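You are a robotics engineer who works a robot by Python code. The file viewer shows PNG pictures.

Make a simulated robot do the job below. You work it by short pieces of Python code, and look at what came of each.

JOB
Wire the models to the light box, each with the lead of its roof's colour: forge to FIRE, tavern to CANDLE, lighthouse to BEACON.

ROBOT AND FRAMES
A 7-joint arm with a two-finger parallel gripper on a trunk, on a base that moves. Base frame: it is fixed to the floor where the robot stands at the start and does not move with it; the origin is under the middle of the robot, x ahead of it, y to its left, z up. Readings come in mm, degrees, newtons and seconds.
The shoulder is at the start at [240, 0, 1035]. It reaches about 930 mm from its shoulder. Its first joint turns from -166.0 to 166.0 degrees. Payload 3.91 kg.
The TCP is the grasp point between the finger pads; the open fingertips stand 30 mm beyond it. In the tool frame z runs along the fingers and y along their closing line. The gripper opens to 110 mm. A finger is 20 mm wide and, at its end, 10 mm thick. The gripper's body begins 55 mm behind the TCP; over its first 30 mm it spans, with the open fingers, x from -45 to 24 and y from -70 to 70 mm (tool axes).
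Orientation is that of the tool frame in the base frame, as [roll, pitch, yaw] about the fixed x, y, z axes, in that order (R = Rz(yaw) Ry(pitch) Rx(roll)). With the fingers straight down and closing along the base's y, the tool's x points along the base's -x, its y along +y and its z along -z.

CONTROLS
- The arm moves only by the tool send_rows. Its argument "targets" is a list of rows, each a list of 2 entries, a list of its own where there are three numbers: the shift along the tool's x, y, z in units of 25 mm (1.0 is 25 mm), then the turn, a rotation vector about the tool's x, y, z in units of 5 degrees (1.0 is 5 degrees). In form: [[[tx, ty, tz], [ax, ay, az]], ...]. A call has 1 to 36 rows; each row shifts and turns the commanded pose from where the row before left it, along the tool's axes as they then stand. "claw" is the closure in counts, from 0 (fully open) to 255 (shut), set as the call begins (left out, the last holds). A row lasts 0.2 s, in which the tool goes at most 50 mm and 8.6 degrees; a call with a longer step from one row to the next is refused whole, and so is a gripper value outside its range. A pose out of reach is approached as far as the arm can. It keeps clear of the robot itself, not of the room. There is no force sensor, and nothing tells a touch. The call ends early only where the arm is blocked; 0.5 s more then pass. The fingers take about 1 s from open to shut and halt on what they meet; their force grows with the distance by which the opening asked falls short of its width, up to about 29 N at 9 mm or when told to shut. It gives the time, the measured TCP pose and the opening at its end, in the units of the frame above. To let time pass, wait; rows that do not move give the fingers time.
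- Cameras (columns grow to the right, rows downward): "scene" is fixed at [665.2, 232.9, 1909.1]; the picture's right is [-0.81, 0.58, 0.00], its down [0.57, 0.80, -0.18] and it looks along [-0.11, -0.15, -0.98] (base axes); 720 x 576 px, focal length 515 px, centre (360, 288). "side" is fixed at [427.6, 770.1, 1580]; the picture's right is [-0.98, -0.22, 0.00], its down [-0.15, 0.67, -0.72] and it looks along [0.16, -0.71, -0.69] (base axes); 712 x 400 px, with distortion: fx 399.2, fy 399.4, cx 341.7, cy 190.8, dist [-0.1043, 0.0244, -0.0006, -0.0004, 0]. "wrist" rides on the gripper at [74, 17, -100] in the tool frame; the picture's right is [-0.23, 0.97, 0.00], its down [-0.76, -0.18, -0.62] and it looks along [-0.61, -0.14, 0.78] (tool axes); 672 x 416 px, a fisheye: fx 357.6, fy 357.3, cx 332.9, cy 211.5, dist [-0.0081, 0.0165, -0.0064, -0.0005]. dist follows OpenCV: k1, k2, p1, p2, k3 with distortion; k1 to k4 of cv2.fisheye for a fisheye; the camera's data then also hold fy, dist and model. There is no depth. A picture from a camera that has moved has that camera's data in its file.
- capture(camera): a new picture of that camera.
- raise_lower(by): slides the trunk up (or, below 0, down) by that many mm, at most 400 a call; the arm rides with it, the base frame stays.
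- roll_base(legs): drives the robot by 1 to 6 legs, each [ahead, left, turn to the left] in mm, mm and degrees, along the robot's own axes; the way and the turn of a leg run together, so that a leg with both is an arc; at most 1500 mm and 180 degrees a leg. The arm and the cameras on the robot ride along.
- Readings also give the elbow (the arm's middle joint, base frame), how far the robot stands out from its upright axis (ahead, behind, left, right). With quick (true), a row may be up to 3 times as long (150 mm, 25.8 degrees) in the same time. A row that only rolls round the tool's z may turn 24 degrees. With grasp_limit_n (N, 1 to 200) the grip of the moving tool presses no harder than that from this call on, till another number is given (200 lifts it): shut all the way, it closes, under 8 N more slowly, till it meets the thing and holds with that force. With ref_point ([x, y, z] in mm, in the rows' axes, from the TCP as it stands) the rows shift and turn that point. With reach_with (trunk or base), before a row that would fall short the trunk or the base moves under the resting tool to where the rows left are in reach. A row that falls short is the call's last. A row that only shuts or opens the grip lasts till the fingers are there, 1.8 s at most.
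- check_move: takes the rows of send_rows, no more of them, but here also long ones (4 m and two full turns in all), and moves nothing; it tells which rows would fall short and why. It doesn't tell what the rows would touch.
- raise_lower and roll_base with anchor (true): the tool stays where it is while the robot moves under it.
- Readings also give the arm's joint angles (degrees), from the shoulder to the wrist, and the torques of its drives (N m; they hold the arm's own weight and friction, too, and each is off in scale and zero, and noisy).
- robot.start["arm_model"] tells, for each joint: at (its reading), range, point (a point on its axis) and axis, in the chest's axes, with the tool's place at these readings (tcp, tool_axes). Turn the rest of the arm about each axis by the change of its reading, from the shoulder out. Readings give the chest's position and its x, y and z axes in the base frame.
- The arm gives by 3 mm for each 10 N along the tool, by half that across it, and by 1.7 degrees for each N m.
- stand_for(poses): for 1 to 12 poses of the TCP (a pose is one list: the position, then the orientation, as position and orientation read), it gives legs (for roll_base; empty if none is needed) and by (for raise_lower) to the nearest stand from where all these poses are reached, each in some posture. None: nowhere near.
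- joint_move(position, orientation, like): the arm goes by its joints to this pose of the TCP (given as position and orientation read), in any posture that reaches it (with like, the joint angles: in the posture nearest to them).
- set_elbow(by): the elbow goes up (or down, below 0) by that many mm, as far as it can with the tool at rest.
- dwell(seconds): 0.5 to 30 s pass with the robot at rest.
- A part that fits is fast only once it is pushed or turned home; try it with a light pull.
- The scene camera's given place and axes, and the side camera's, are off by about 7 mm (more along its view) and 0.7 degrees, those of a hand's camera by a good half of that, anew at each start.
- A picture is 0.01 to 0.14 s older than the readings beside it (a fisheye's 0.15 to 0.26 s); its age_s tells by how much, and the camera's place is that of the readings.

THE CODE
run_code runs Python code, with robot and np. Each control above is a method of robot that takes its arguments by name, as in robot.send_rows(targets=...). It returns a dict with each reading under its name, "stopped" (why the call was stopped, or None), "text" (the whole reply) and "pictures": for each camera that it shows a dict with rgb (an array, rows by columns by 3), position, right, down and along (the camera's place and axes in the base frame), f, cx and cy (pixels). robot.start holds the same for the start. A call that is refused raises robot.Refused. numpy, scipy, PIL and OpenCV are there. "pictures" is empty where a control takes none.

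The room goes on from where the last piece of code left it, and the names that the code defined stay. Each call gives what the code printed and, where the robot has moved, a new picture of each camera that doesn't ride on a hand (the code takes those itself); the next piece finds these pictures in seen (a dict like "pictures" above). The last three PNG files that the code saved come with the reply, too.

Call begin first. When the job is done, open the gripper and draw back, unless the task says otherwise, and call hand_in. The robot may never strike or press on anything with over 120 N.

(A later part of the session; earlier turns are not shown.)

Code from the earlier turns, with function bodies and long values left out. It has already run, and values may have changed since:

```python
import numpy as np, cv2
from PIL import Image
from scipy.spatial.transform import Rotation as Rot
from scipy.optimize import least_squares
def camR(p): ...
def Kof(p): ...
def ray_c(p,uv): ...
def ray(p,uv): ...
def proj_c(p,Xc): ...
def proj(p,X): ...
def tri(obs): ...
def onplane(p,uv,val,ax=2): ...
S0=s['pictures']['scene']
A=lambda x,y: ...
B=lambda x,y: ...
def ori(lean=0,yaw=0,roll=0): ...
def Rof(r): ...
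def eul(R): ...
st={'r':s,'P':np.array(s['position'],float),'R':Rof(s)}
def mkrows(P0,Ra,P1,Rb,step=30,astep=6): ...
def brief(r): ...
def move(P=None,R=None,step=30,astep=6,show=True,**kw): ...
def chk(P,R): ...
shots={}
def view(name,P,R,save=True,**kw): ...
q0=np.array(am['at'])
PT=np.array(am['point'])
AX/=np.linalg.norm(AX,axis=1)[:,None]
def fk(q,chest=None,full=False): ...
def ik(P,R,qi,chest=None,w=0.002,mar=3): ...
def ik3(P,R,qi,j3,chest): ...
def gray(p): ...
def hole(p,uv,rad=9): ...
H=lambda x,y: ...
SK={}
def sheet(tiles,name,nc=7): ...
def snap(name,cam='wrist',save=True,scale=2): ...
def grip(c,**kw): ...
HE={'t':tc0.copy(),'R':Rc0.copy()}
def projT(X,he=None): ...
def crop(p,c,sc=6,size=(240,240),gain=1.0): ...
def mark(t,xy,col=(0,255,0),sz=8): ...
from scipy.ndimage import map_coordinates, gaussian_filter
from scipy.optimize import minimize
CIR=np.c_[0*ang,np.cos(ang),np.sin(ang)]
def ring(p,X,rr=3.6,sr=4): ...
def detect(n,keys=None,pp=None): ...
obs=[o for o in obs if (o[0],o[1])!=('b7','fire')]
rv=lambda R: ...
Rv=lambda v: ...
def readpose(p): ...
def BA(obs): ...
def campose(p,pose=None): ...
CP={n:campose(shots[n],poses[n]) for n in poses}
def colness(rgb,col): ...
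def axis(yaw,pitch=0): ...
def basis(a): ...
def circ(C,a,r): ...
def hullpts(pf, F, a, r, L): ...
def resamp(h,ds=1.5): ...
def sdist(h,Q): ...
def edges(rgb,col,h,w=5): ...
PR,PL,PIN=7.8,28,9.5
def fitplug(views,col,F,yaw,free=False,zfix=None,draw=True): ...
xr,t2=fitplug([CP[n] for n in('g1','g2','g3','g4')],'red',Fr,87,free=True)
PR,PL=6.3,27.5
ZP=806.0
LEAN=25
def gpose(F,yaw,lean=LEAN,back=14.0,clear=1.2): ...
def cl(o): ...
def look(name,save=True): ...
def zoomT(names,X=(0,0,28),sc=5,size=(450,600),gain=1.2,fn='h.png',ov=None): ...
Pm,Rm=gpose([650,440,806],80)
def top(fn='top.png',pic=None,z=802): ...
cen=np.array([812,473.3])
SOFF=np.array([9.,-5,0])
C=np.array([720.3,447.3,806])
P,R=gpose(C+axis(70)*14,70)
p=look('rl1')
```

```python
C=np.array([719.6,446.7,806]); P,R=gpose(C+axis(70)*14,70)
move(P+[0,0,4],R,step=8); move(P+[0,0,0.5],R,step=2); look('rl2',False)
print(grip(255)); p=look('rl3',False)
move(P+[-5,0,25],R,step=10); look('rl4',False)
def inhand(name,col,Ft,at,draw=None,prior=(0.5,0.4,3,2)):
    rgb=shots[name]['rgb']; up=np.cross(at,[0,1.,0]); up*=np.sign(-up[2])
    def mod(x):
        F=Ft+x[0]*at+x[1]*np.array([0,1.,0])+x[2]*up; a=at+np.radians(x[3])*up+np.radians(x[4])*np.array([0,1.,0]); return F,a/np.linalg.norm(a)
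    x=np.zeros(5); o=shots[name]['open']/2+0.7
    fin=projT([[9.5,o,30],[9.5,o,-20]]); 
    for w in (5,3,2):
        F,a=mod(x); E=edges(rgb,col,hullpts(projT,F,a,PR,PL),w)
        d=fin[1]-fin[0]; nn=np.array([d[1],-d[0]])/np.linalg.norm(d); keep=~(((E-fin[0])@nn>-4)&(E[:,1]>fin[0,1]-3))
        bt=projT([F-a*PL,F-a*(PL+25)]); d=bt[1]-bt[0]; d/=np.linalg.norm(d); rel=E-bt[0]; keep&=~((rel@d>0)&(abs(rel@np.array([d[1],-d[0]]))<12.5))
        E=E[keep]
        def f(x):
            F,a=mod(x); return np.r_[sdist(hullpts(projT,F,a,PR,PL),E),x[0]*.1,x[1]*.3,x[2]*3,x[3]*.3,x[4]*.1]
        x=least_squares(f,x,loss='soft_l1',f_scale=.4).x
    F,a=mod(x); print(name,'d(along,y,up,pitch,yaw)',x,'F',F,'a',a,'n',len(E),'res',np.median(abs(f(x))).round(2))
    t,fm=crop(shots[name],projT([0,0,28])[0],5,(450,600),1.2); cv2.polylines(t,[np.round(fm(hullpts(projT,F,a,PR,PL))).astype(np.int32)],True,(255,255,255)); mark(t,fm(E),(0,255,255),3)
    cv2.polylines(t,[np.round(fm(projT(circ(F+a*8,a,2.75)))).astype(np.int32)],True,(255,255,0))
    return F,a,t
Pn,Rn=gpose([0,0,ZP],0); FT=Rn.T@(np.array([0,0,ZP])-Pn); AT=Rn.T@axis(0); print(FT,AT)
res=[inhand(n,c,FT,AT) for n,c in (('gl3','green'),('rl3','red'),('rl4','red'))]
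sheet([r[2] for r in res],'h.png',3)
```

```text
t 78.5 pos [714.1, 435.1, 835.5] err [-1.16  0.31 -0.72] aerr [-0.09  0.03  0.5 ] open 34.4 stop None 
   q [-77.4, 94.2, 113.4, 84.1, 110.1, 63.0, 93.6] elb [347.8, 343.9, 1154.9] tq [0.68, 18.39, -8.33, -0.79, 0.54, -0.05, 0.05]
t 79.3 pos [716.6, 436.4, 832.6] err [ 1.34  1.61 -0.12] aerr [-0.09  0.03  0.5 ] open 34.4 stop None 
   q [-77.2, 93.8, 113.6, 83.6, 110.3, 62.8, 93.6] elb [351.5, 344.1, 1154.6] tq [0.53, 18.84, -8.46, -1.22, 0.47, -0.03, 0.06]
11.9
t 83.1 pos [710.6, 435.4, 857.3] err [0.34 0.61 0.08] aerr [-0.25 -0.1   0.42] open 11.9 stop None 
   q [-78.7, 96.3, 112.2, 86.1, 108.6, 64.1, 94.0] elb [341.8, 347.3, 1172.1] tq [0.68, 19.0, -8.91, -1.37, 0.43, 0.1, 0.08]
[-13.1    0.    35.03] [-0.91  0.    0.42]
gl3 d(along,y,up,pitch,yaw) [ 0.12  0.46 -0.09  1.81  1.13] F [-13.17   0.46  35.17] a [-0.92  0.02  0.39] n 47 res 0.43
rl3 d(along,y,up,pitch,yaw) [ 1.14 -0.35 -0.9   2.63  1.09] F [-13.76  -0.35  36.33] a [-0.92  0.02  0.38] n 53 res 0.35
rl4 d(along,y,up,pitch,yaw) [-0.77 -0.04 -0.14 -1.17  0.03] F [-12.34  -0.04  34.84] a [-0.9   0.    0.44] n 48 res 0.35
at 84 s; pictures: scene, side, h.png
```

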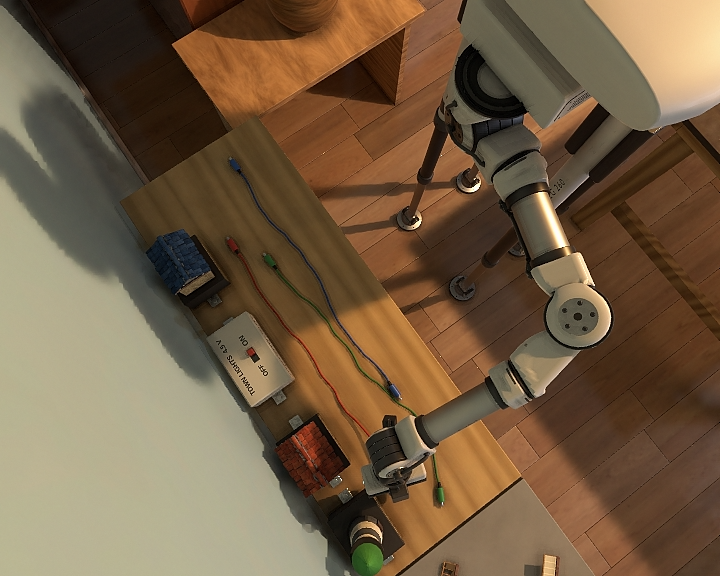

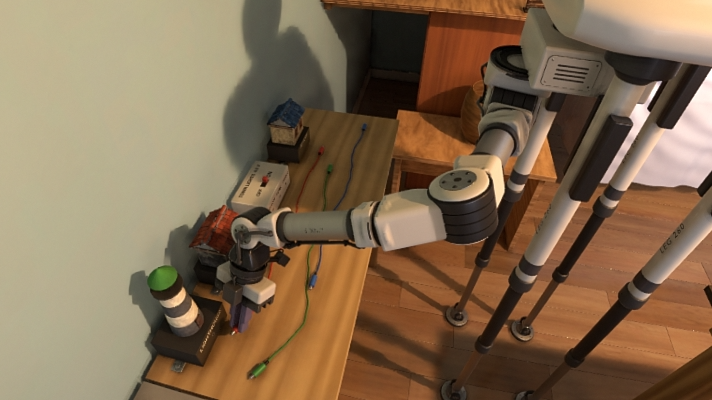

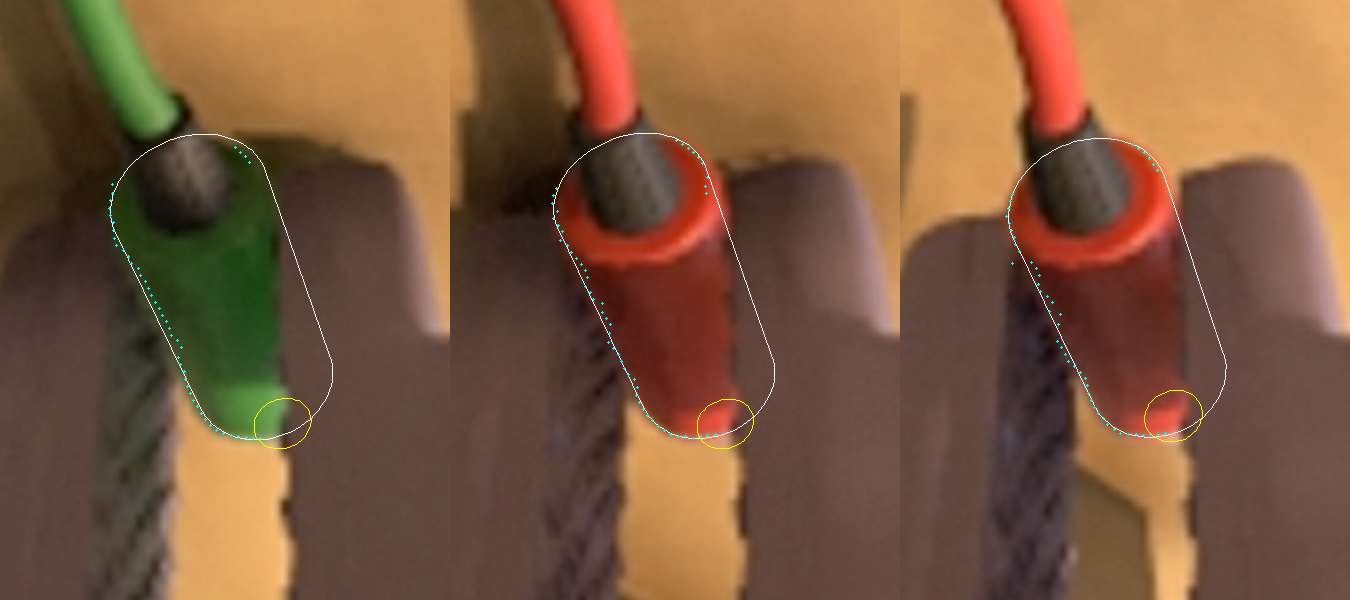

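```python
XF=759.8
FACES={'tav':('t2',(-222,-112)),'box':('b4',(-22,148)),'forge':('g1',(238,348)),'lh':('g3',(415,532))}
def ortho(p,yr,zr=(796,872),ds=0.25):
    ys=np.arange(yr[1],yr[0],-ds); zs=np.arange(zr[1],zr[0],-ds); Y,Zz=np.meshgrid(ys,zs)
    X=np.c_[np.full(Y.size,XF),Y.ravel(),Zz.ravel()]; uv=proj(p,X).astype(np.float32)
    return cv2.remap(p['rgb'],uv[:,0].reshape(Y.shape),uv[:,1].reshape(Y.shape),cv2.INTER_CUBIC),X.reshape(*Y.shape,3)
tl=[]
for k,n in (('tav','t2'),('box','b1'),('box','b4'),('box','b6'),('forge','g1'),('lh','g3')):
    yr=FACES[k][1]; c=np.mean(yr); im,X=ortho(CP[n],(c-87,c+87)); im=im.copy()
    for z in range(800,871,10): cv2.putText(im,str(z),(2,int((872-z)*4)+4),0,.35,(0,255,0))
    for y in range(int(c-87)//20*20+20,int(c+87),20): cv2.putText(im,'|'+str(y),(int((c+87-y)*4),300),0,.35,(0,255,0))
    tl.append(im)
sheet(tl,'h.png',2)
```

```text
at 84 s; pictures: h.png
```

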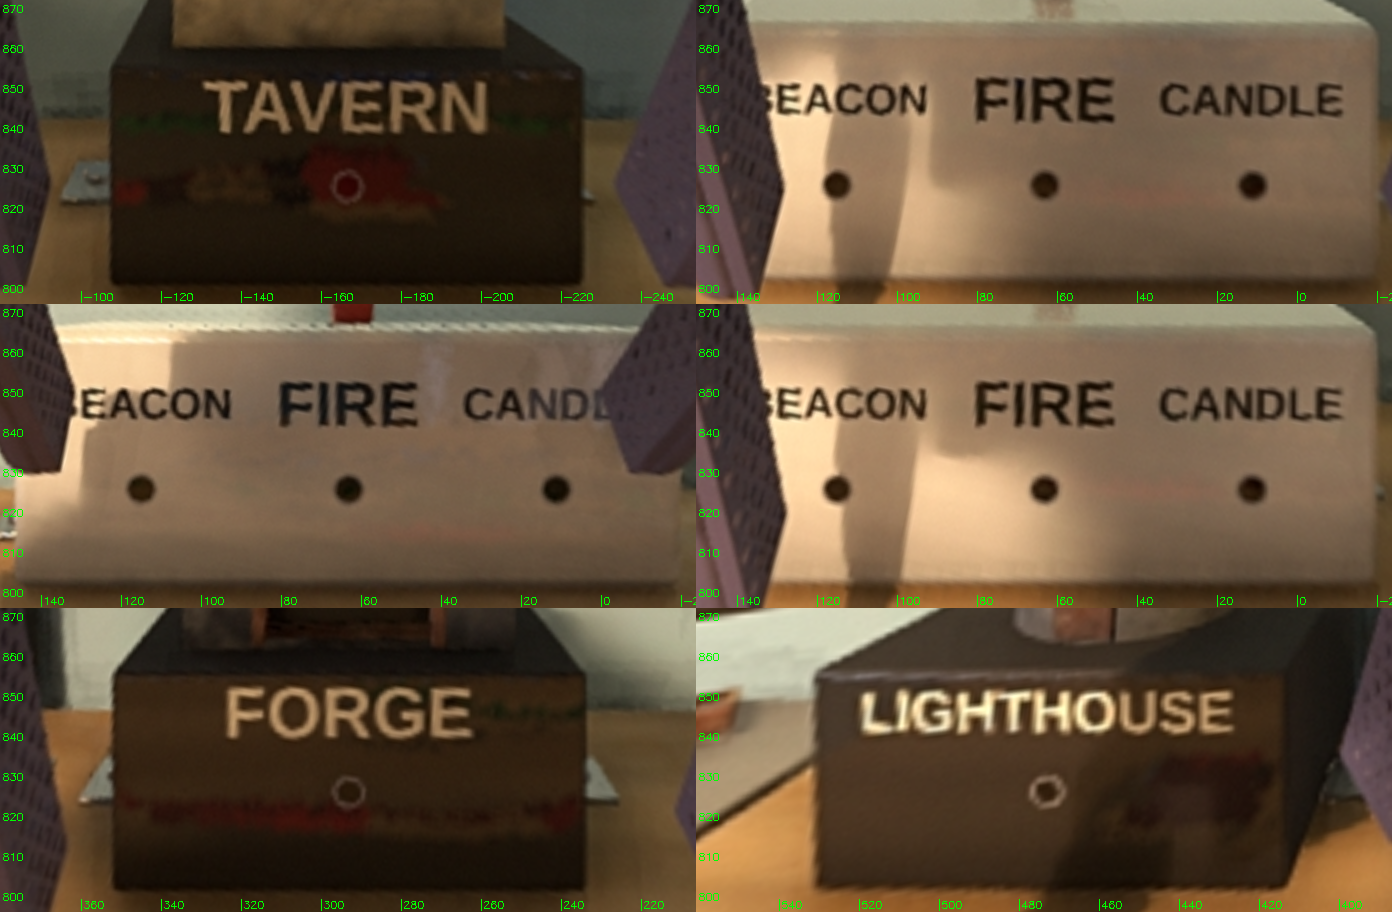

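```python
RI=ori(LEAN,0)
def ipose(k,gap,dy=0,dz=0,Ft=None,R=None):
    R=RI if R is None else R; Ft=FT if Ft is None else Ft
    return np.array([XF-PIN-gap,SK[k][1]+dy,SK[k][2]+dz])-R@Ft
move([675,400,868],ori(LEAN,60),step=12,astep=3)
chk(ipose('forge',30,10,5),RI)
move(ipose('forge',45,25,10),ori(LEAN,10),step=12,astep=4)
move(ipose('forge',20,8,0),RI,step=8,astep=3); p=look('rl5')
top()
```

```text
t 85.1 pos [676.0, 401.6, 868.8] err [1.  1.6 0.8] aerr [-0.09 -0.16  0.32] open 11.9 stop None 
   q [-85.6, 99.7, 112.1, 99.6, 110.6, 61.1, 96.7] elb [297.8, 355.6, 1189.5] tq [1.06, 17.02, -8.93, -1.52, 0.38, 0.04, 0.09]
every row is in reach
t 88.2 pos [678.1, 318.4, 859.5] err [-0.52  0.56 -2.67] aerr [-0.11  0.08  0.26] open 11.9 stop None 
   q [-90.4, 100.9, 113.2, 108.9, 102.0, 43.1, 145.0] elb [272.7, 354.4, 1197.3] tq [0.66, 15.73, -9.18, -0.59, 0.21, -0.29, 0.03]
t 89.5 pos [703.7, 300.8, 851.1] err [ 0.08 -0.04 -1.07] aerr [-0.27  0.1   0.27] open 11.9 stop None 
   q [-86.7, 98.3, 113.9, 104.6, 97.3, 41.2, 158.1] elb [294.5, 351.5, 1186.1] tq [0.06, 16.52, -9.38, -0.36, 0.2, -0.41, 0.04]
at 90 s; pictures: scene, side, rl5.png, top.png
```

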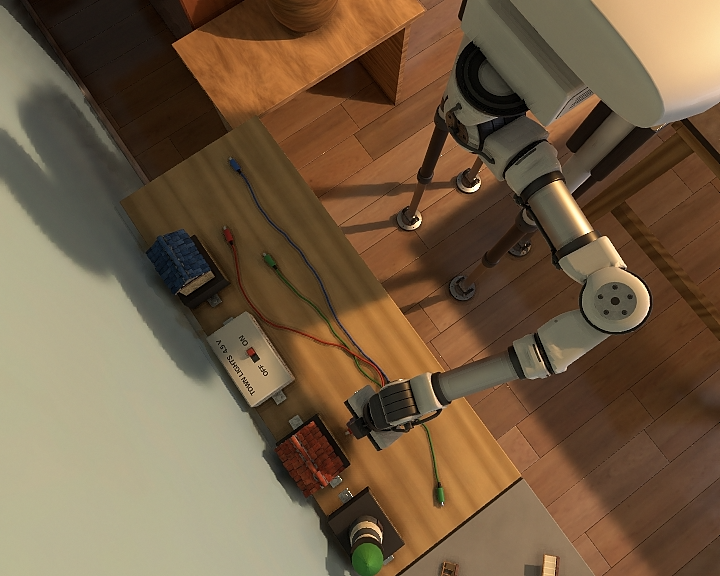

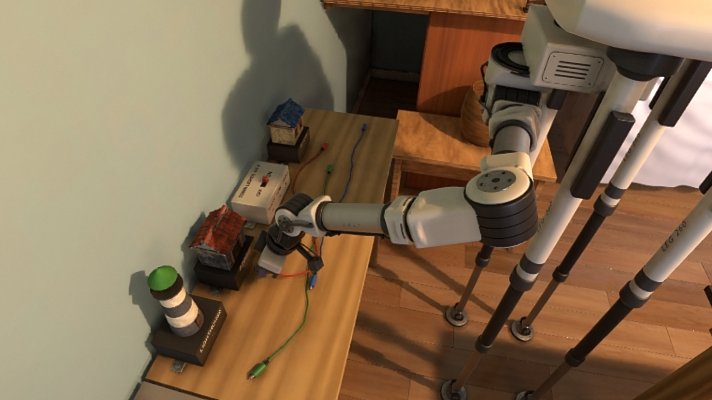

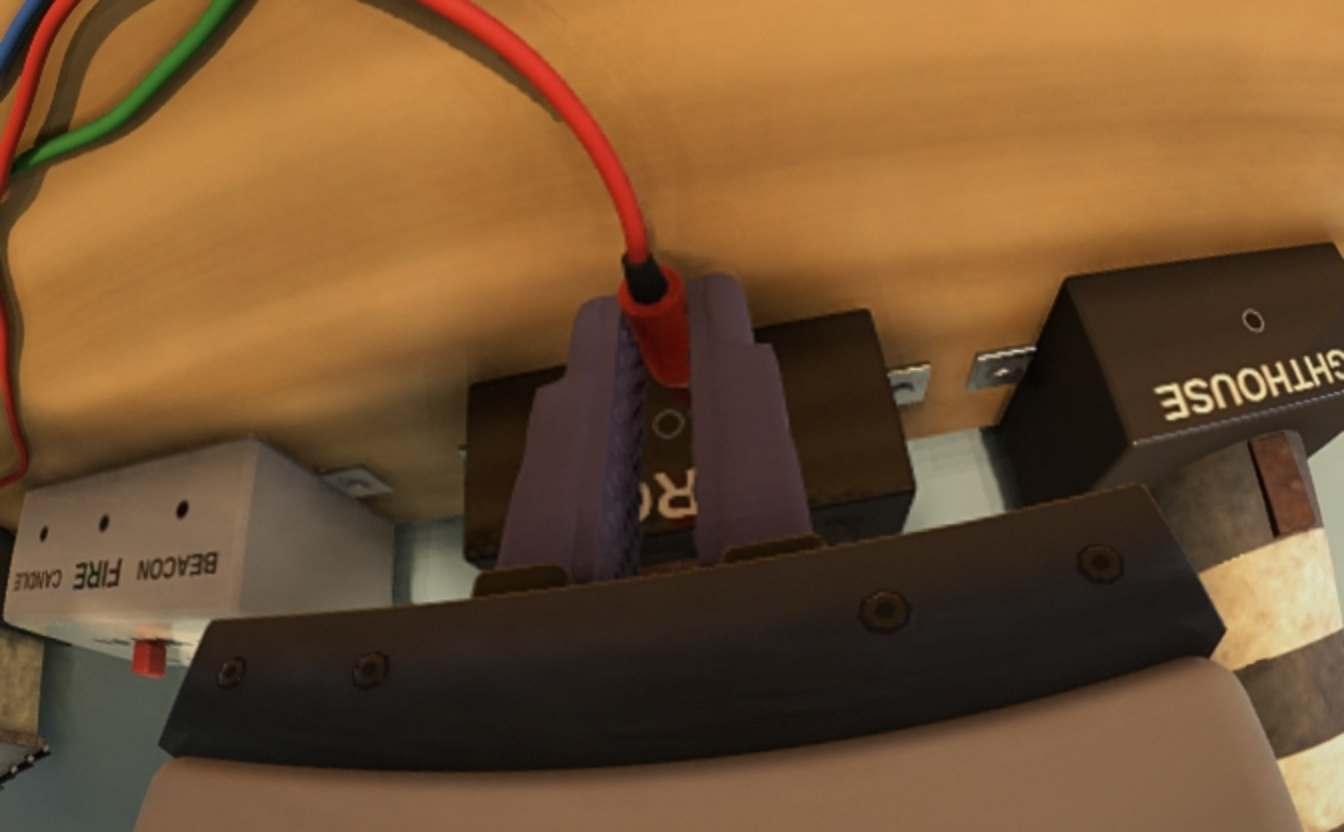

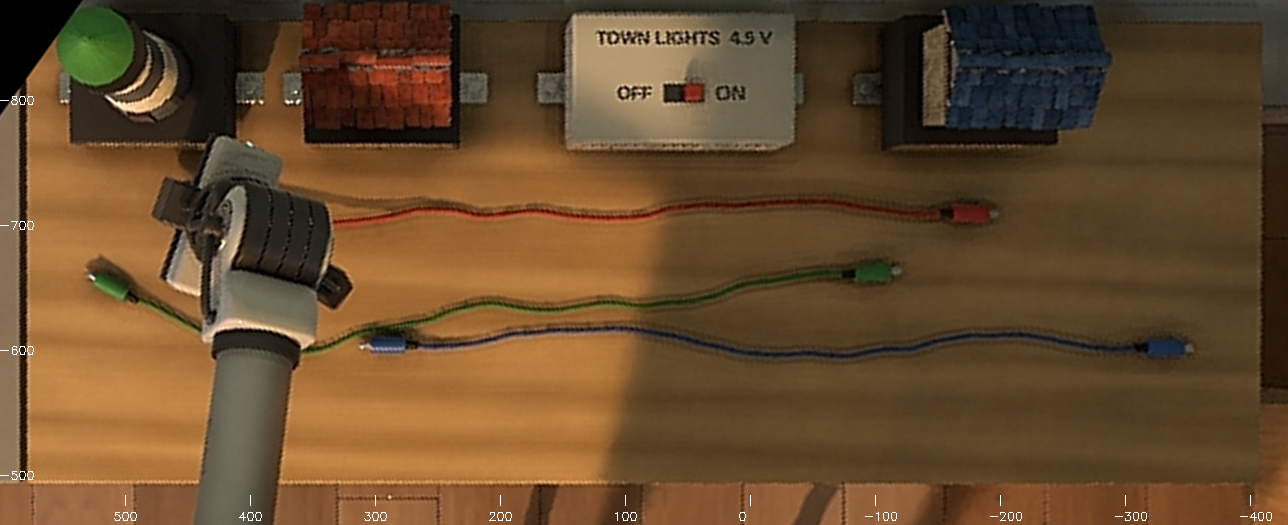

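```python
def occl(p,plug=None):
    m=np.zeros((416*4,672*4),np.uint8); o=p['open']/2
    def poly(U): cv2.fillConvexPoly(m,cv2.convexHull(np.round(np.array(U)*4+1.5).astype(np.int32)),1)
    for sg in(-1,1):
        poly(projT([[x,sg*y,z] for x in(-10,10) for y in(o,o+10.5) for z in(30,-5)]))
        poly(projT([[x,sg*y,z] for x in(-10.5,10.5) for y in(o,o+16) for z in(1,-50)]))
    poly([(105,308),(300,290),(575,238),(615,310),(672,416),(60,416),(78,370)])
    if plug is not None: poly(hullpts(projT,plug[0],plug[1],PR+.2,PL)); poly(projT(circ(plug[0]+plug[1]*8,plug[1],2.6)))
    return cv2.dilate(m,np.ones((7,7),np.uint8))[2::4,2::4]>0
def ringm(p,X,m,rr=3.65,sr=3):
    g=p['rgb'][...,1].astype(float); c0=proj(p,X)[0]; U=[proj(p,X+CIR*r) for r in (rr,rr-1.2,rr+1.2)]
    ok=np.all([map_coordinates(m.astype(float),u.T[::-1],order=1,mode='nearest')<0.01 for u in U],0)
    if ok.sum()<12: return None,0,ok.mean()
    def sc(d):
        v=[map_coordinates(g,(u[ok]+d).T[::-1],order=3 if 0 else 1,mode='nearest') for u in U]
        return -np.mean(np.clip(v[0]-0.5*(v[1]+v[2]),-60,60))
    best=min(((sc(np.array([a,b])),a,b) for a in np.arange(-sr,sr+.1,.5) for b in np.arange(-sr,sr+.1,.5)))
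    o=minimize(sc,best[1:],method='Nelder-Mead',options={'initial_simplex':np.array(best[1:])+np.array([[0,0],[.3,0],[0,.3]]),'xatol':.01})
    return c0+o.x,-o.fun,ok.mean()
USED=set()
def localize(n,k,plug=None,skip=(),add=False,show=True):
    p=campose(shots[n]); m=occl(p,plug); ob=[]; tiles=[]
    for kk,X in SK.items():
        uv=proj(p,X)[0]; v=X-p['position']; dist=np.linalg.norm(v)
        if kk in skip or kk in USED or not(13<uv[0]<657 and 15<uv[1]<400) or v[0]/dist<0.42 or dist>350: continue
        if kk in('cand','fire','beac'):
            if m[int(uv[1])-9:int(uv[1])+10,int(uv[0])-9:int(uv[0])+10].any(): continue
            c,d=hole(p,uv,rad=int(min(9,3.3*357/dist+3))); fr=1
        else:
            c,d,fr=ringm(p,X,m)
            if c is None or d<4: continue
        ob.append((kk,c,(0.15 if kk==k else 0.35)/fr**2)); t,f=crop(p,c,5,(150,150),1.5); mark(t,f(c)); cv2.putText(t,kk+' %.0f %.1f'%(d,fr),(2,14),0,.5,(255,255,0)); tiles.append(t)
    P0,Rr=p['Pe'],p['Re']
    def f(x):
        R=Rv(x[3:])@Rr; P=P0+x[:3]
        return np.concatenate([x[:3]/.6,x[3:]/.1]+[(projT(R.T@(SK[kk]-P))[0]-c)/sg for kk,c,sg in ob])
    o=least_squares(f,np.zeros(6),loss='soft_l1',f_scale=2); P=P0+o.x[:3]; R=Rv(o.x[3:])@Rr; CP[n]=campose(shots[n],(P,R))
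    if show: print(n,'P-cmd',P-shots[n]['Pc'],'rot',rv(R@shots[n]['Rc'].T),'res',{kk:(projT(R.T@(SK[kk]-P))[0]-c).round(2).tolist() for kk,c,sg in ob})
    if add: obs.extend((n,kk,c) for kk,c,sg in ob if sg<0.4)
    if plug is not None:
        tip=P+R@(plug[0]+plug[1]*PIN); print('   tip-socket',tip-SK[k],'axis',R@plug[1]); CP[n]['tip']=tip-SK[k]
    return tiles
tl=localize('rl5','forge',(FT,AT),add=True); tl+=localize('gl7','lh',add=True); tl+=localize('gl1','forge',add=True); sheet(tl,'h2.png',8)
he,X,poses,bias=BA(obs)
def ovl(n,k,plug,sc=5):
    p=CP[n]; t,fm=crop(p,projT([0,0,22])[0],sc,(450,600),1.5)
    cv2.polylines(t,[np.round(fm(hullpts(projT,plug[0],plug[1],PR,PL))).astype(np.int32)],True,(255,255,255))
    cv2.polylines(t,[np.round(fm(projT(circ(plug[0]+plug[1]*8,plug[1],2.75)))).astype(np.int32)],True,(255,255,0))
    for q in fm(proj(p,SK[k]+CIR[::3]*3.65)): cv2.circle(t,tuple(np.round(q).astype(int).tolist()),1,(0,255,0),-1)
    cv2.putText(t,n,(4,18),0,.6,(255,255,0)); return t
def raw(n,sc=5): return crop(CP[n],projT([0,0,22])[0],sc,(450,600),1.5)[0]
sheet([ovl('rl5','forge',(FT,AT)),raw('rl5'),raw('rl4')],'h.png',3)
```

```text
rl5 P-cmd [ 0.32  0.46 -0.05] rot [-0.18  0.04  0.29] res {'fire': [-0.07, 0.06], 'beac': [0.03, -0.03], 'forge': [0.06, 0.05], 'lh': [-0.04, -0.0]}
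   tip-socket [-19.82   8.56  -0.08] axis [ 1.    0.01 -0.  ]
gl7 P-cmd [ 0.16 -0.14 -0.38] rot [ 0.09 -0.02  0.26] res {'lh': [0.0, -0.0]}
gl1 P-cmd [-0.95 -0.09 -0.83] rot [-0.01  0.09  0.15] res {'forge': [0.02, -0.01]}
he [ 75.22  18.32 -99.21] [ 0.18 -0.27  0.14] sd [0.45 0.21 0.55 0.06 0.11 0.06] finger [ 9.41  0.76 29.79] bias [[ 0.01  0.06 -0.09]]
rms [0.07 0.05] [0.27 0.29]
tav [ 759.89 -166.86  825.3 ] [0.51 0.32 0.62]
cand [759.63  11.   825.74] [0.34 0.23 0.58]
fire [759.69  62.89 825.75] [0.35 0.24 0.58]
beac [759.74 114.77 825.77] [0.34 0.25 0.58]
forge [760.   292.77 825.87] [0.39 0.25 0.61]
lh [760.48 473.24 825.78] [0.76 0.51 0.72]
b1 [ 0.24 -0.19 -0.63] [-0.12  0.07 -0.01]
b2 [ 0.29  0.94 -0.09] [ 0.1   0.24 -0.04]
b3 [-0.72 -0.48  0.15] [-0.   -0.29 -0.13]
b4 [-1.12 -0.84  0.29] [-0.03 -0.02 -0.09]
b5 [ 0.09  0.98 -0.7 ] [-0.31 -0.06  0.16]
b6 [ 0.19 -0.65  1.21] [-0.17 -0.12  0.01]
b7 [ 0.  -0.1 -0.3] [-0.1  -0.09  0.06]
g1 [-0.12  0.07 -1.16] [-0.1   0.03  0.34]
g2 [-0.46 -0.42  0.19] [-0.11 -0.26  0.15]
g3 [0.25 0.52 0.04] [-0.16 -0.25  0.06]
g4 [ 0.04  0.04 -0.33] [ 0.07 -0.12 -0.06]
gl1 [-0.83 -0.18 -0.9 ] [-0.01  0.09  0.13]
gl7 [ 0.19 -0.17 -0.43] [ 0.08 -0.01  0.22]
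rl5 [ 0.26  0.37 -0.15] [-0.17  0.02  0.28]
t1 [1.29 0.23 0.61] [ 0.18 -0.08 -0.21]
t2 [ 0.52 -0.01  0.38] [-0.07  0.18 -0.08]
t3 [-0.14  1.43  0.26] [-0.2  -0.12 -0.  ]
at 90 s; pictures: h2.png, h.png
```

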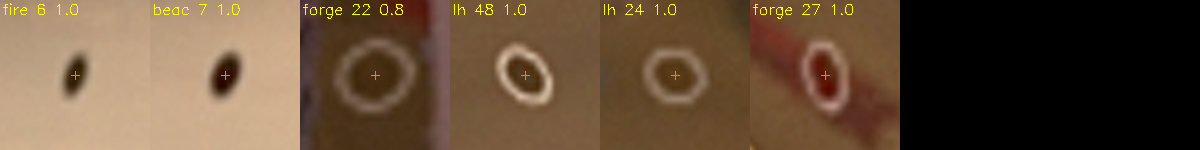

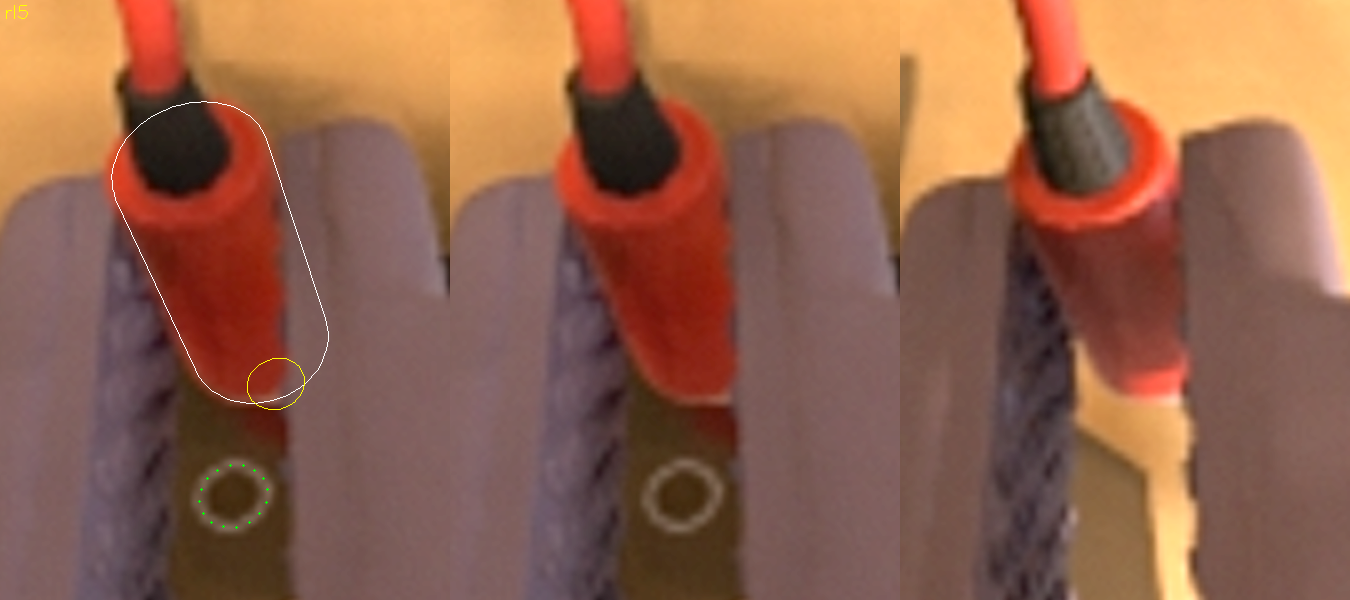

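```python
HE.update(he); SK.update(X)
cnt={}
def nm(pre): cnt[pre]=cnt.get(pre,0)+1; return '%s_%d'%(pre,cnt[pre])
def align(k,plug,gap=3,dy=0,dz=0,tol=0.3,it=5,first=True):
    if first: move(ipose(k,gap,dy,dz,plug[0]),RI,step=5,astep=2,show=False)
    for i in range(it):
        n=nm(k); look(n,False); tl=localize(n,k,plug); e=CP[n]['tip']-[-gap,dy,dz]
        if np.hypot(e[1],e[2])<tol or i==it-1: break
        move(st['P']-np.clip(e,-2,2)*[0.5,0.9,0.9],step=2,show=False)
    sheet(tl,'h2.png',8); sheet([ovl(n,k,plug),raw(n)],'h.png',2); return n
plug=(FT+np.array([0,-0.1,0]),AT)
n=align('forge',plug)
```

```text
forge_1 P-cmd [ 0.2   0.87 -0.44] rot [-0.18  0.1   0.29] res {'fire': [0.02, -0.01], 'beac': [0.04, -0.0], 'lh': [-0.08, 0.02]}
   tip-socket [-3.04  0.97 -0.5 ] axis [ 1.    0.01 -0.  ]
forge_2 P-cmd [0.38 0.19 0.08] rot [-0.16  0.12  0.31] res {'fire': [-0.0, 0.02], 'beac': [0.08, -0.05], 'lh': [-0.01, 0.02]}
   tip-socket [-2.85 -0.55  0.45] axis [ 1.    0.01 -0.  ]
forge_3 P-cmd [-0.25  0.58  0.38] rot [-0.18  0.12  0.27] res {'fire': [-0.09, 0.01], 'beac': [-0.07, -0.03], 'lh': [0.08, 0.02]}
   tip-socket [-3.56  0.29  0.35] axis [ 1.  0. -0.]
forge_4 P-cmd [ 0.78  0.84 -0.34] rot [-0.17  0.18  0.31] res {'fire': [0.07, 0.01], 'beac': [0.09, 0.0], 'lh': [-0.04, 0.05]}
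   tip-socket [-2.27  0.32 -0.73] axis [ 1.    0.01 -0.  ]
forge_5 P-cmd [ 0.55  0.52 -1.01] rot [-0.19  0.09  0.28] res {'fire': [0.09, -0.06], 'beac': [0.01, -0.01], 'lh': [-0.07, 0.02]}
   tip-socket [-2.83 -0.31 -0.68] axis [ 1.  0. -0.]
at 96 s; pictures: scene, side, h2.png, h.png
```

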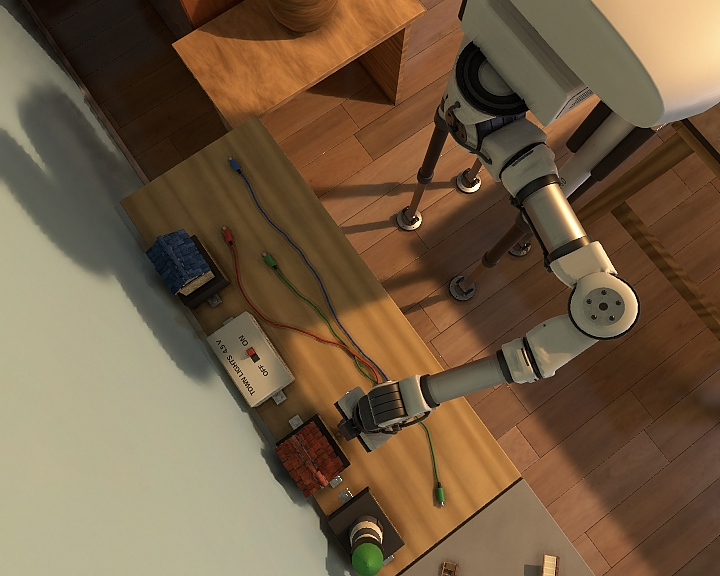

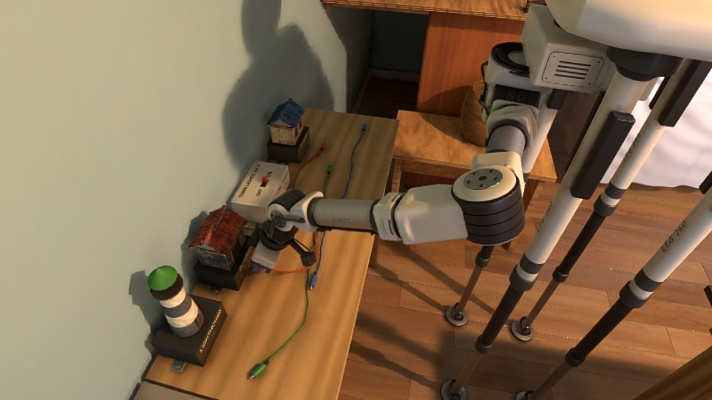

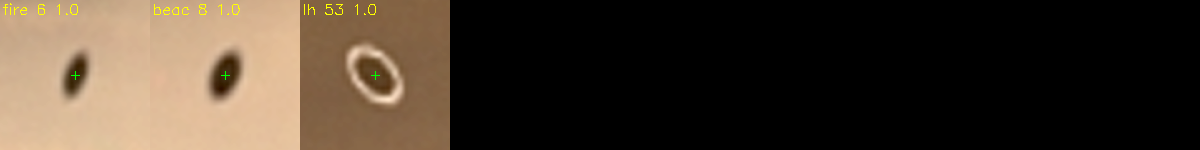

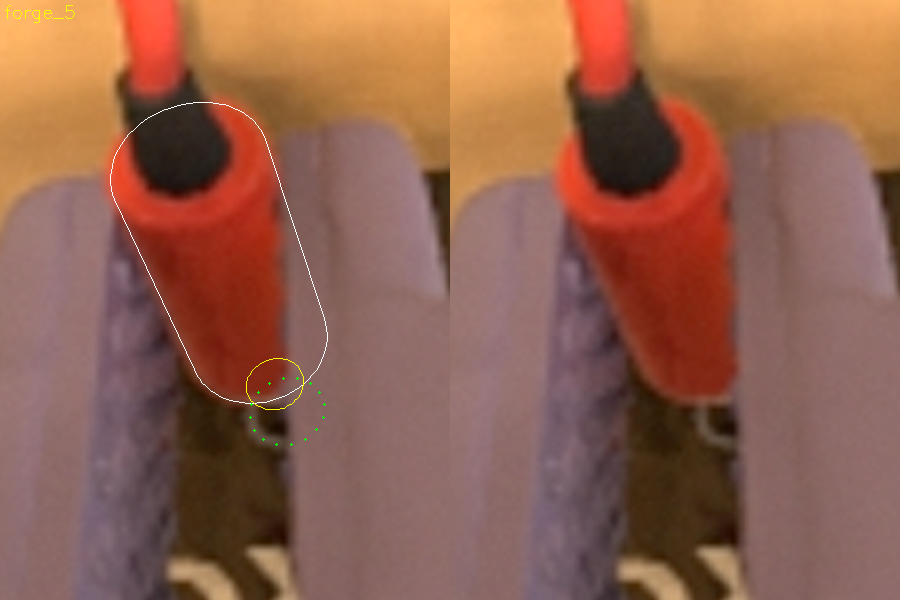

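```python
def slip(n0,n1,c=None):
    c=projT(FT-AT*PL)[0] if c is None else c; u,v=int(c[0]),int(c[1])
    a=shots[n0]['rgb'].astype(np.float32); b=shots[n1]['rgb'].astype(np.float32)
    a=a/(a.sum(2,keepdims=True)+20); b=b/(b.sum(2,keepdims=True)+20)
    r=cv2.matchTemplate(b[v-22:v+28,u-24:u+24],a[v-10:v+16,u-14:u+14],cv2.TM_SQDIFF); r=cv2.resize(r,None,fx=8,fy=8,interpolation=cv2.INTER_CUBIC)
    j,i=np.unravel_index(r.argmin(),r.shape); return np.array([(i+.5)/8-.5-10,(j+.5)/8-.5-12])
def push(k,plug,dx,ref,dy=0,dz=0,step=1.0):
    move(st['P']+[dx,dy,dz],step=step,show=False); n=nm(k); look(n,False); localize(n,k,plug)
    print('   cmd depth %.1f'%((st['P']+RI@(plug[0]+plug[1]*PIN))[0]-XF),'slip px',slip(ref,n),'open',st['r']['opening'],'tq',st['r']['joint torques'],'q',st['r']['joint angles'])
    return n
move(ipose('forge',2,-0.5,0.3,plug[0]),step=1,show=False)
n1=push('forge',plug,2,'forge_5'); n2=push('forge',plug,3,'forge_5')
sheet([raw('forge_5'),raw(n1),raw(n2)],'h.png',3)
```

```text
forge_6 P-cmd [ 0.44  0.9  -0.02] rot [-0.17  0.11  0.28] res {'fire': [0.01, 0.03], 'beac': [0.07, -0.0], 'lh': [0.07, 0.04]}
   tip-socket [0.19 0.49 0.22] axis [ 1.  0. -0.]
   cmd depth 0.0 slip px [0.06 0.06] open 11.9 tq [0.3, 16.23, -9.11, -0.44, 0.15, -0.41, 0.08] q [-83.5, 97.8, 113.5, 102.2, 97.1, 41.9, 157.1]
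forge_7 P-cmd [ 0.01  0.53 -0.74] rot [-0.23  0.1   0.17] res {'fire': [0.1, 0.07], 'beac': [0.03, -0.01], 'lh': [0.01, -0.08]}
   tip-socket [ 2.76  0.03 -0.51] axis [ 1.  0. -0.]
   cmd depth 3.0 slip px [0.19 0.06] open 11.9 tq [0.26, 16.73, -9.92, -1.29, 0.43, -0.67, 0.08] q [-83.1, 97.7, 113.5, 101.7, 96.8, 42.0, 157.3]
at 100 s; pictures: scene, side, h.png
```

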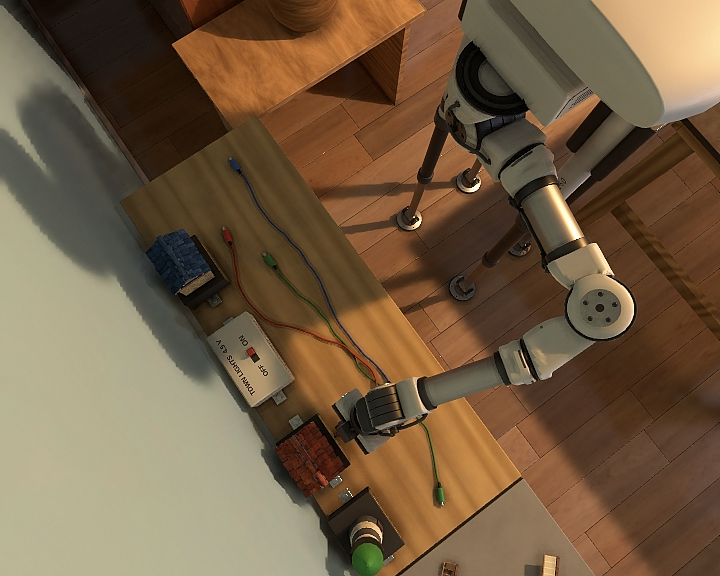

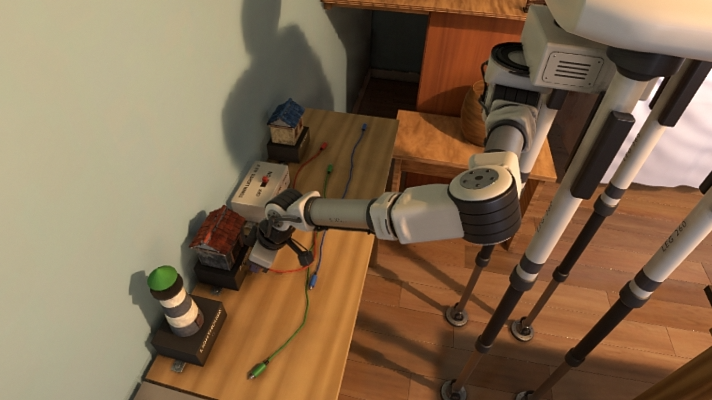

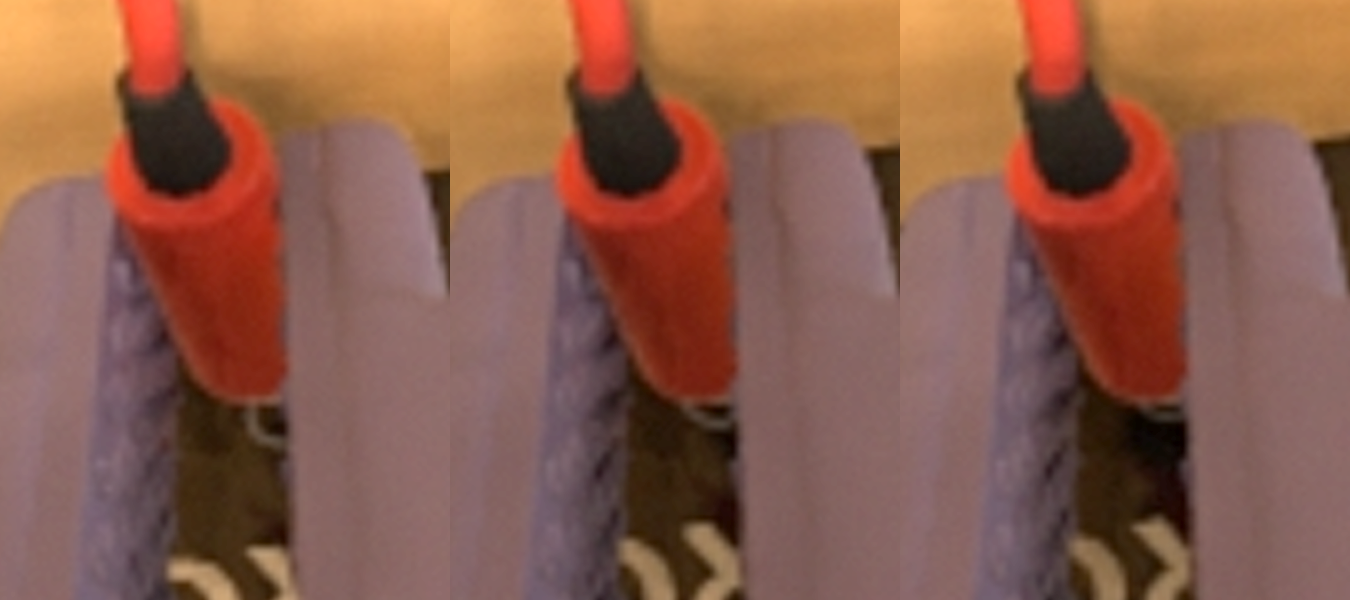

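```python
def jac(q,pt):
    R=np.eye(3);t=np.zeros(3);J=[];chest=np.array(st['r']['chest position'])
    for i in range(7):
        J.append(np.cross(R@AX[i],(pt-(R@PT[i]+t+chest))/1000))
        Ri=Rot.from_rotvec(AX[i]*np.radians(q[i]-q0[i])).as_matrix(); t=t+R@(PT[i]-Ri@PT[i]);R=R@Ri
    return np.array(J)
def force(tq0):
    r=st['r']; J=jac(r['joint angles'],st['P']+st['R']@FT); w=1/np.array([.5,.6,.4,.4,.08,.08,.08]); d=np.array(r['joint torques'])-tq0
    A_=np.vstack([J*w[:,None],np.eye(3)/30]); return np.linalg.lstsq(A_,np.r_[d*w,0,0,0],rcond=None)[0]
tq0=np.array([0.3,16.23,-9.11,-0.44,0.18,-0.41,0.06]); print(jac(st['r']['joint angles'],st['P']+RI@FT).T*10); print('F',force(tq0))
n1=push('forge',plug,2.5,'forge_5'); print('F',force(tq0))
sheet([raw('forge_5'),raw(n1)],'h.png',2)
```

```text
[[ 2.92  0.39 -3.59 -1.16  0.53 -1.95 -0.02]
 [-5.14  3.22  1.08 -5.36  1.38  0.91 -0.14]
 [ 0.    3.51 -4.71 -0.51  0.27 -1.06 -0.01]]
F [1.56 1.08 0.59]
forge_8 P-cmd [-0.8   0.51 -0.74] rot [-0.24  0.2   0.19] res {'fire': [0.07, -0.04], 'beac': [0.0, -0.04], 'lh': [-0.01, 0.06]}
   tip-socket [ 4.41  0.02 -0.56] axis [ 1.  0. -0.]
   cmd depth 5.5 slip px [0.19 0.06] open 11.9 tq [1.18, 16.84, -10.44, -2.0, 0.55, -1.03, 0.06] q [-82.8, 97.6, 113.5, 101.3, 96.6, 42.1, 157.5]
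F [ 4.05  1.38 -0.2 ]
at 103 s; pictures: scene, side, h.png
```

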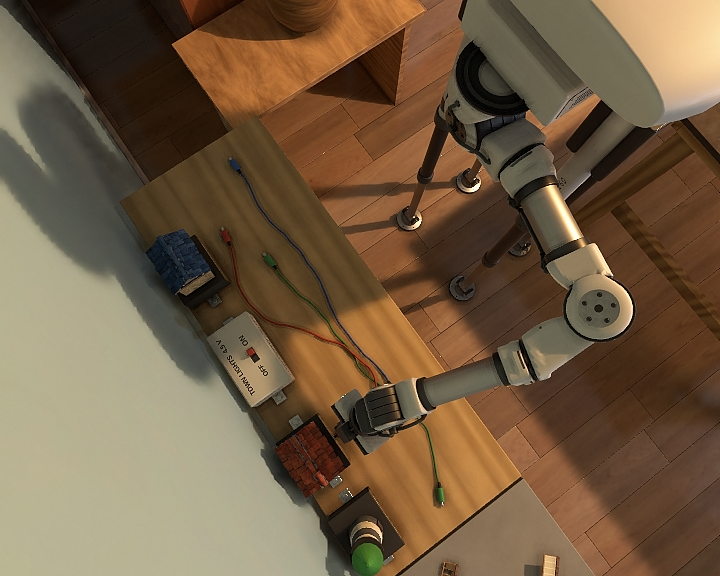

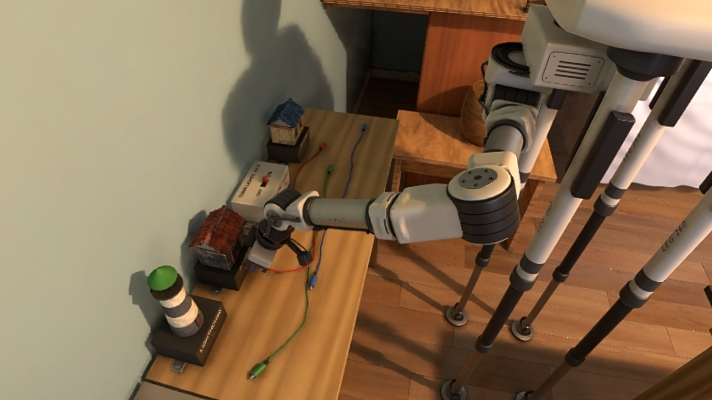

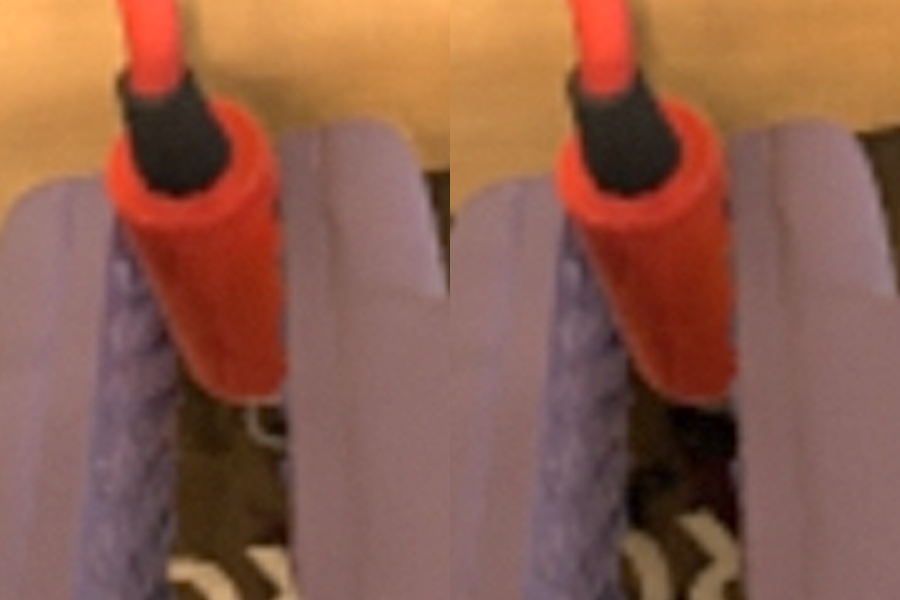

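```python
for i in range(5):
    n1=push('forge',plug,2,'forge_5'); F=force(tq0); print('   F',F)
    if F[0]>16 or np.abs(slip('forge_5',n1)).max()>2: break
sheet([raw('forge_5'),raw(n1)],'h.png',2)
```

```text
forge_9 P-cmd [-1.25  0.41 -0.59] rot [-0.25  0.37  0.18] res {'fire': [0.05, -0.02], 'beac': [0.0, -0.04], 'lh': [0.09, -0.01]}
   tip-socket [ 5.88 -0.09 -0.53] axis [ 1.    0.   -0.01]
   cmd depth 7.5 slip px [ 0.19 -0.06] open 11.9 tq [1.15, 17.12, -11.11, -2.43, 0.77, -1.43, 0.06] q [-82.5, 97.5, 113.4, 100.9, 96.3, 42.3, 157.8]
   F [ 6.2   2.04 -0.07]
forge_10 P-cmd [-2.53  0.28 -0.57] rot [-0.25  0.46  0.23] res {'fire': [-0.07, -0.04], 'beac': [-0.04, -0.07], 'lh': [0.07, -0.02]}
   tip-socket [ 6.56 -0.19 -0.56] axis [ 1.    0.   -0.01]
   cmd depth 9.5 slip px [ 0.19 -0.06] open 11.9 tq [1.77, 17.43, -11.52, -2.59, 0.85, -1.71, 0.06] q [-82.3, 97.5, 113.4, 100.8, 96.1, 42.4, 157.9]
   F [ 7.67  2.02 -0.15]
forge_11 P-cmd [-3.25  0.17 -0.65] rot [-0.31  0.62  0.12] res {'fire': [-0.15, 0.0], 'beac': [-0.09, -0.1]}
   tip-socket [ 7.77 -0.4  -0.73] axis [ 1.    0.   -0.01]
   cmd depth 11.5 slip px [ 0.19 -0.06] open 11.9 tq [2.09, 17.25, -12.12, -3.11, 1.06, -2.07, 0.05] q [-82.2, 97.5, 113.4, 100.5, 95.8, 42.6, 158.1]
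   F [10.19  2.68 -0.83]
forge_12 P-cmd [-1.56  0.36 -0.78] rot [-0.3   0.51  0.19] res {'fire': [0.01, -0.1], 'beac': [-0.11, -0.0]}
   tip-socket [11.51 -0.15 -0.8 ] axis [ 1.    0.   -0.01]
   cmd depth 13.5 slip px [ 0.19 -0.19] open 11.9 tq [1.96, 17.16, -11.93, -2.24, 0.79, -1.72, 0.03] q [-81.7, 97.3, 113.3, 99.9, 95.8, 42.6, 158.1]
   F [7.23 1.53 0.53]
forge_13 P-cmd [-3.4   0.12 -0.57] rot [-0.21  0.71  0.31] res {'fire': [-0.08, -0.03], 'beac': [-0.11, -0.09]}
   tip-socket [11.58 -0.28 -0.71] axis [ 1.    0.01 -0.01]
   cmd depth 15.5 slip px [ 0.19 -0.19] open 11.9 tq [3.33, 17.1, -12.95, -2.35, 0.88, -2.56, 0.05] q [-81.5, 97.4, 113.3, 99.8, 95.8, 42.8, 157.9]
   F [11.45  0.85 -0.22]
at 112 s; pictures: scene, side, h.png
```

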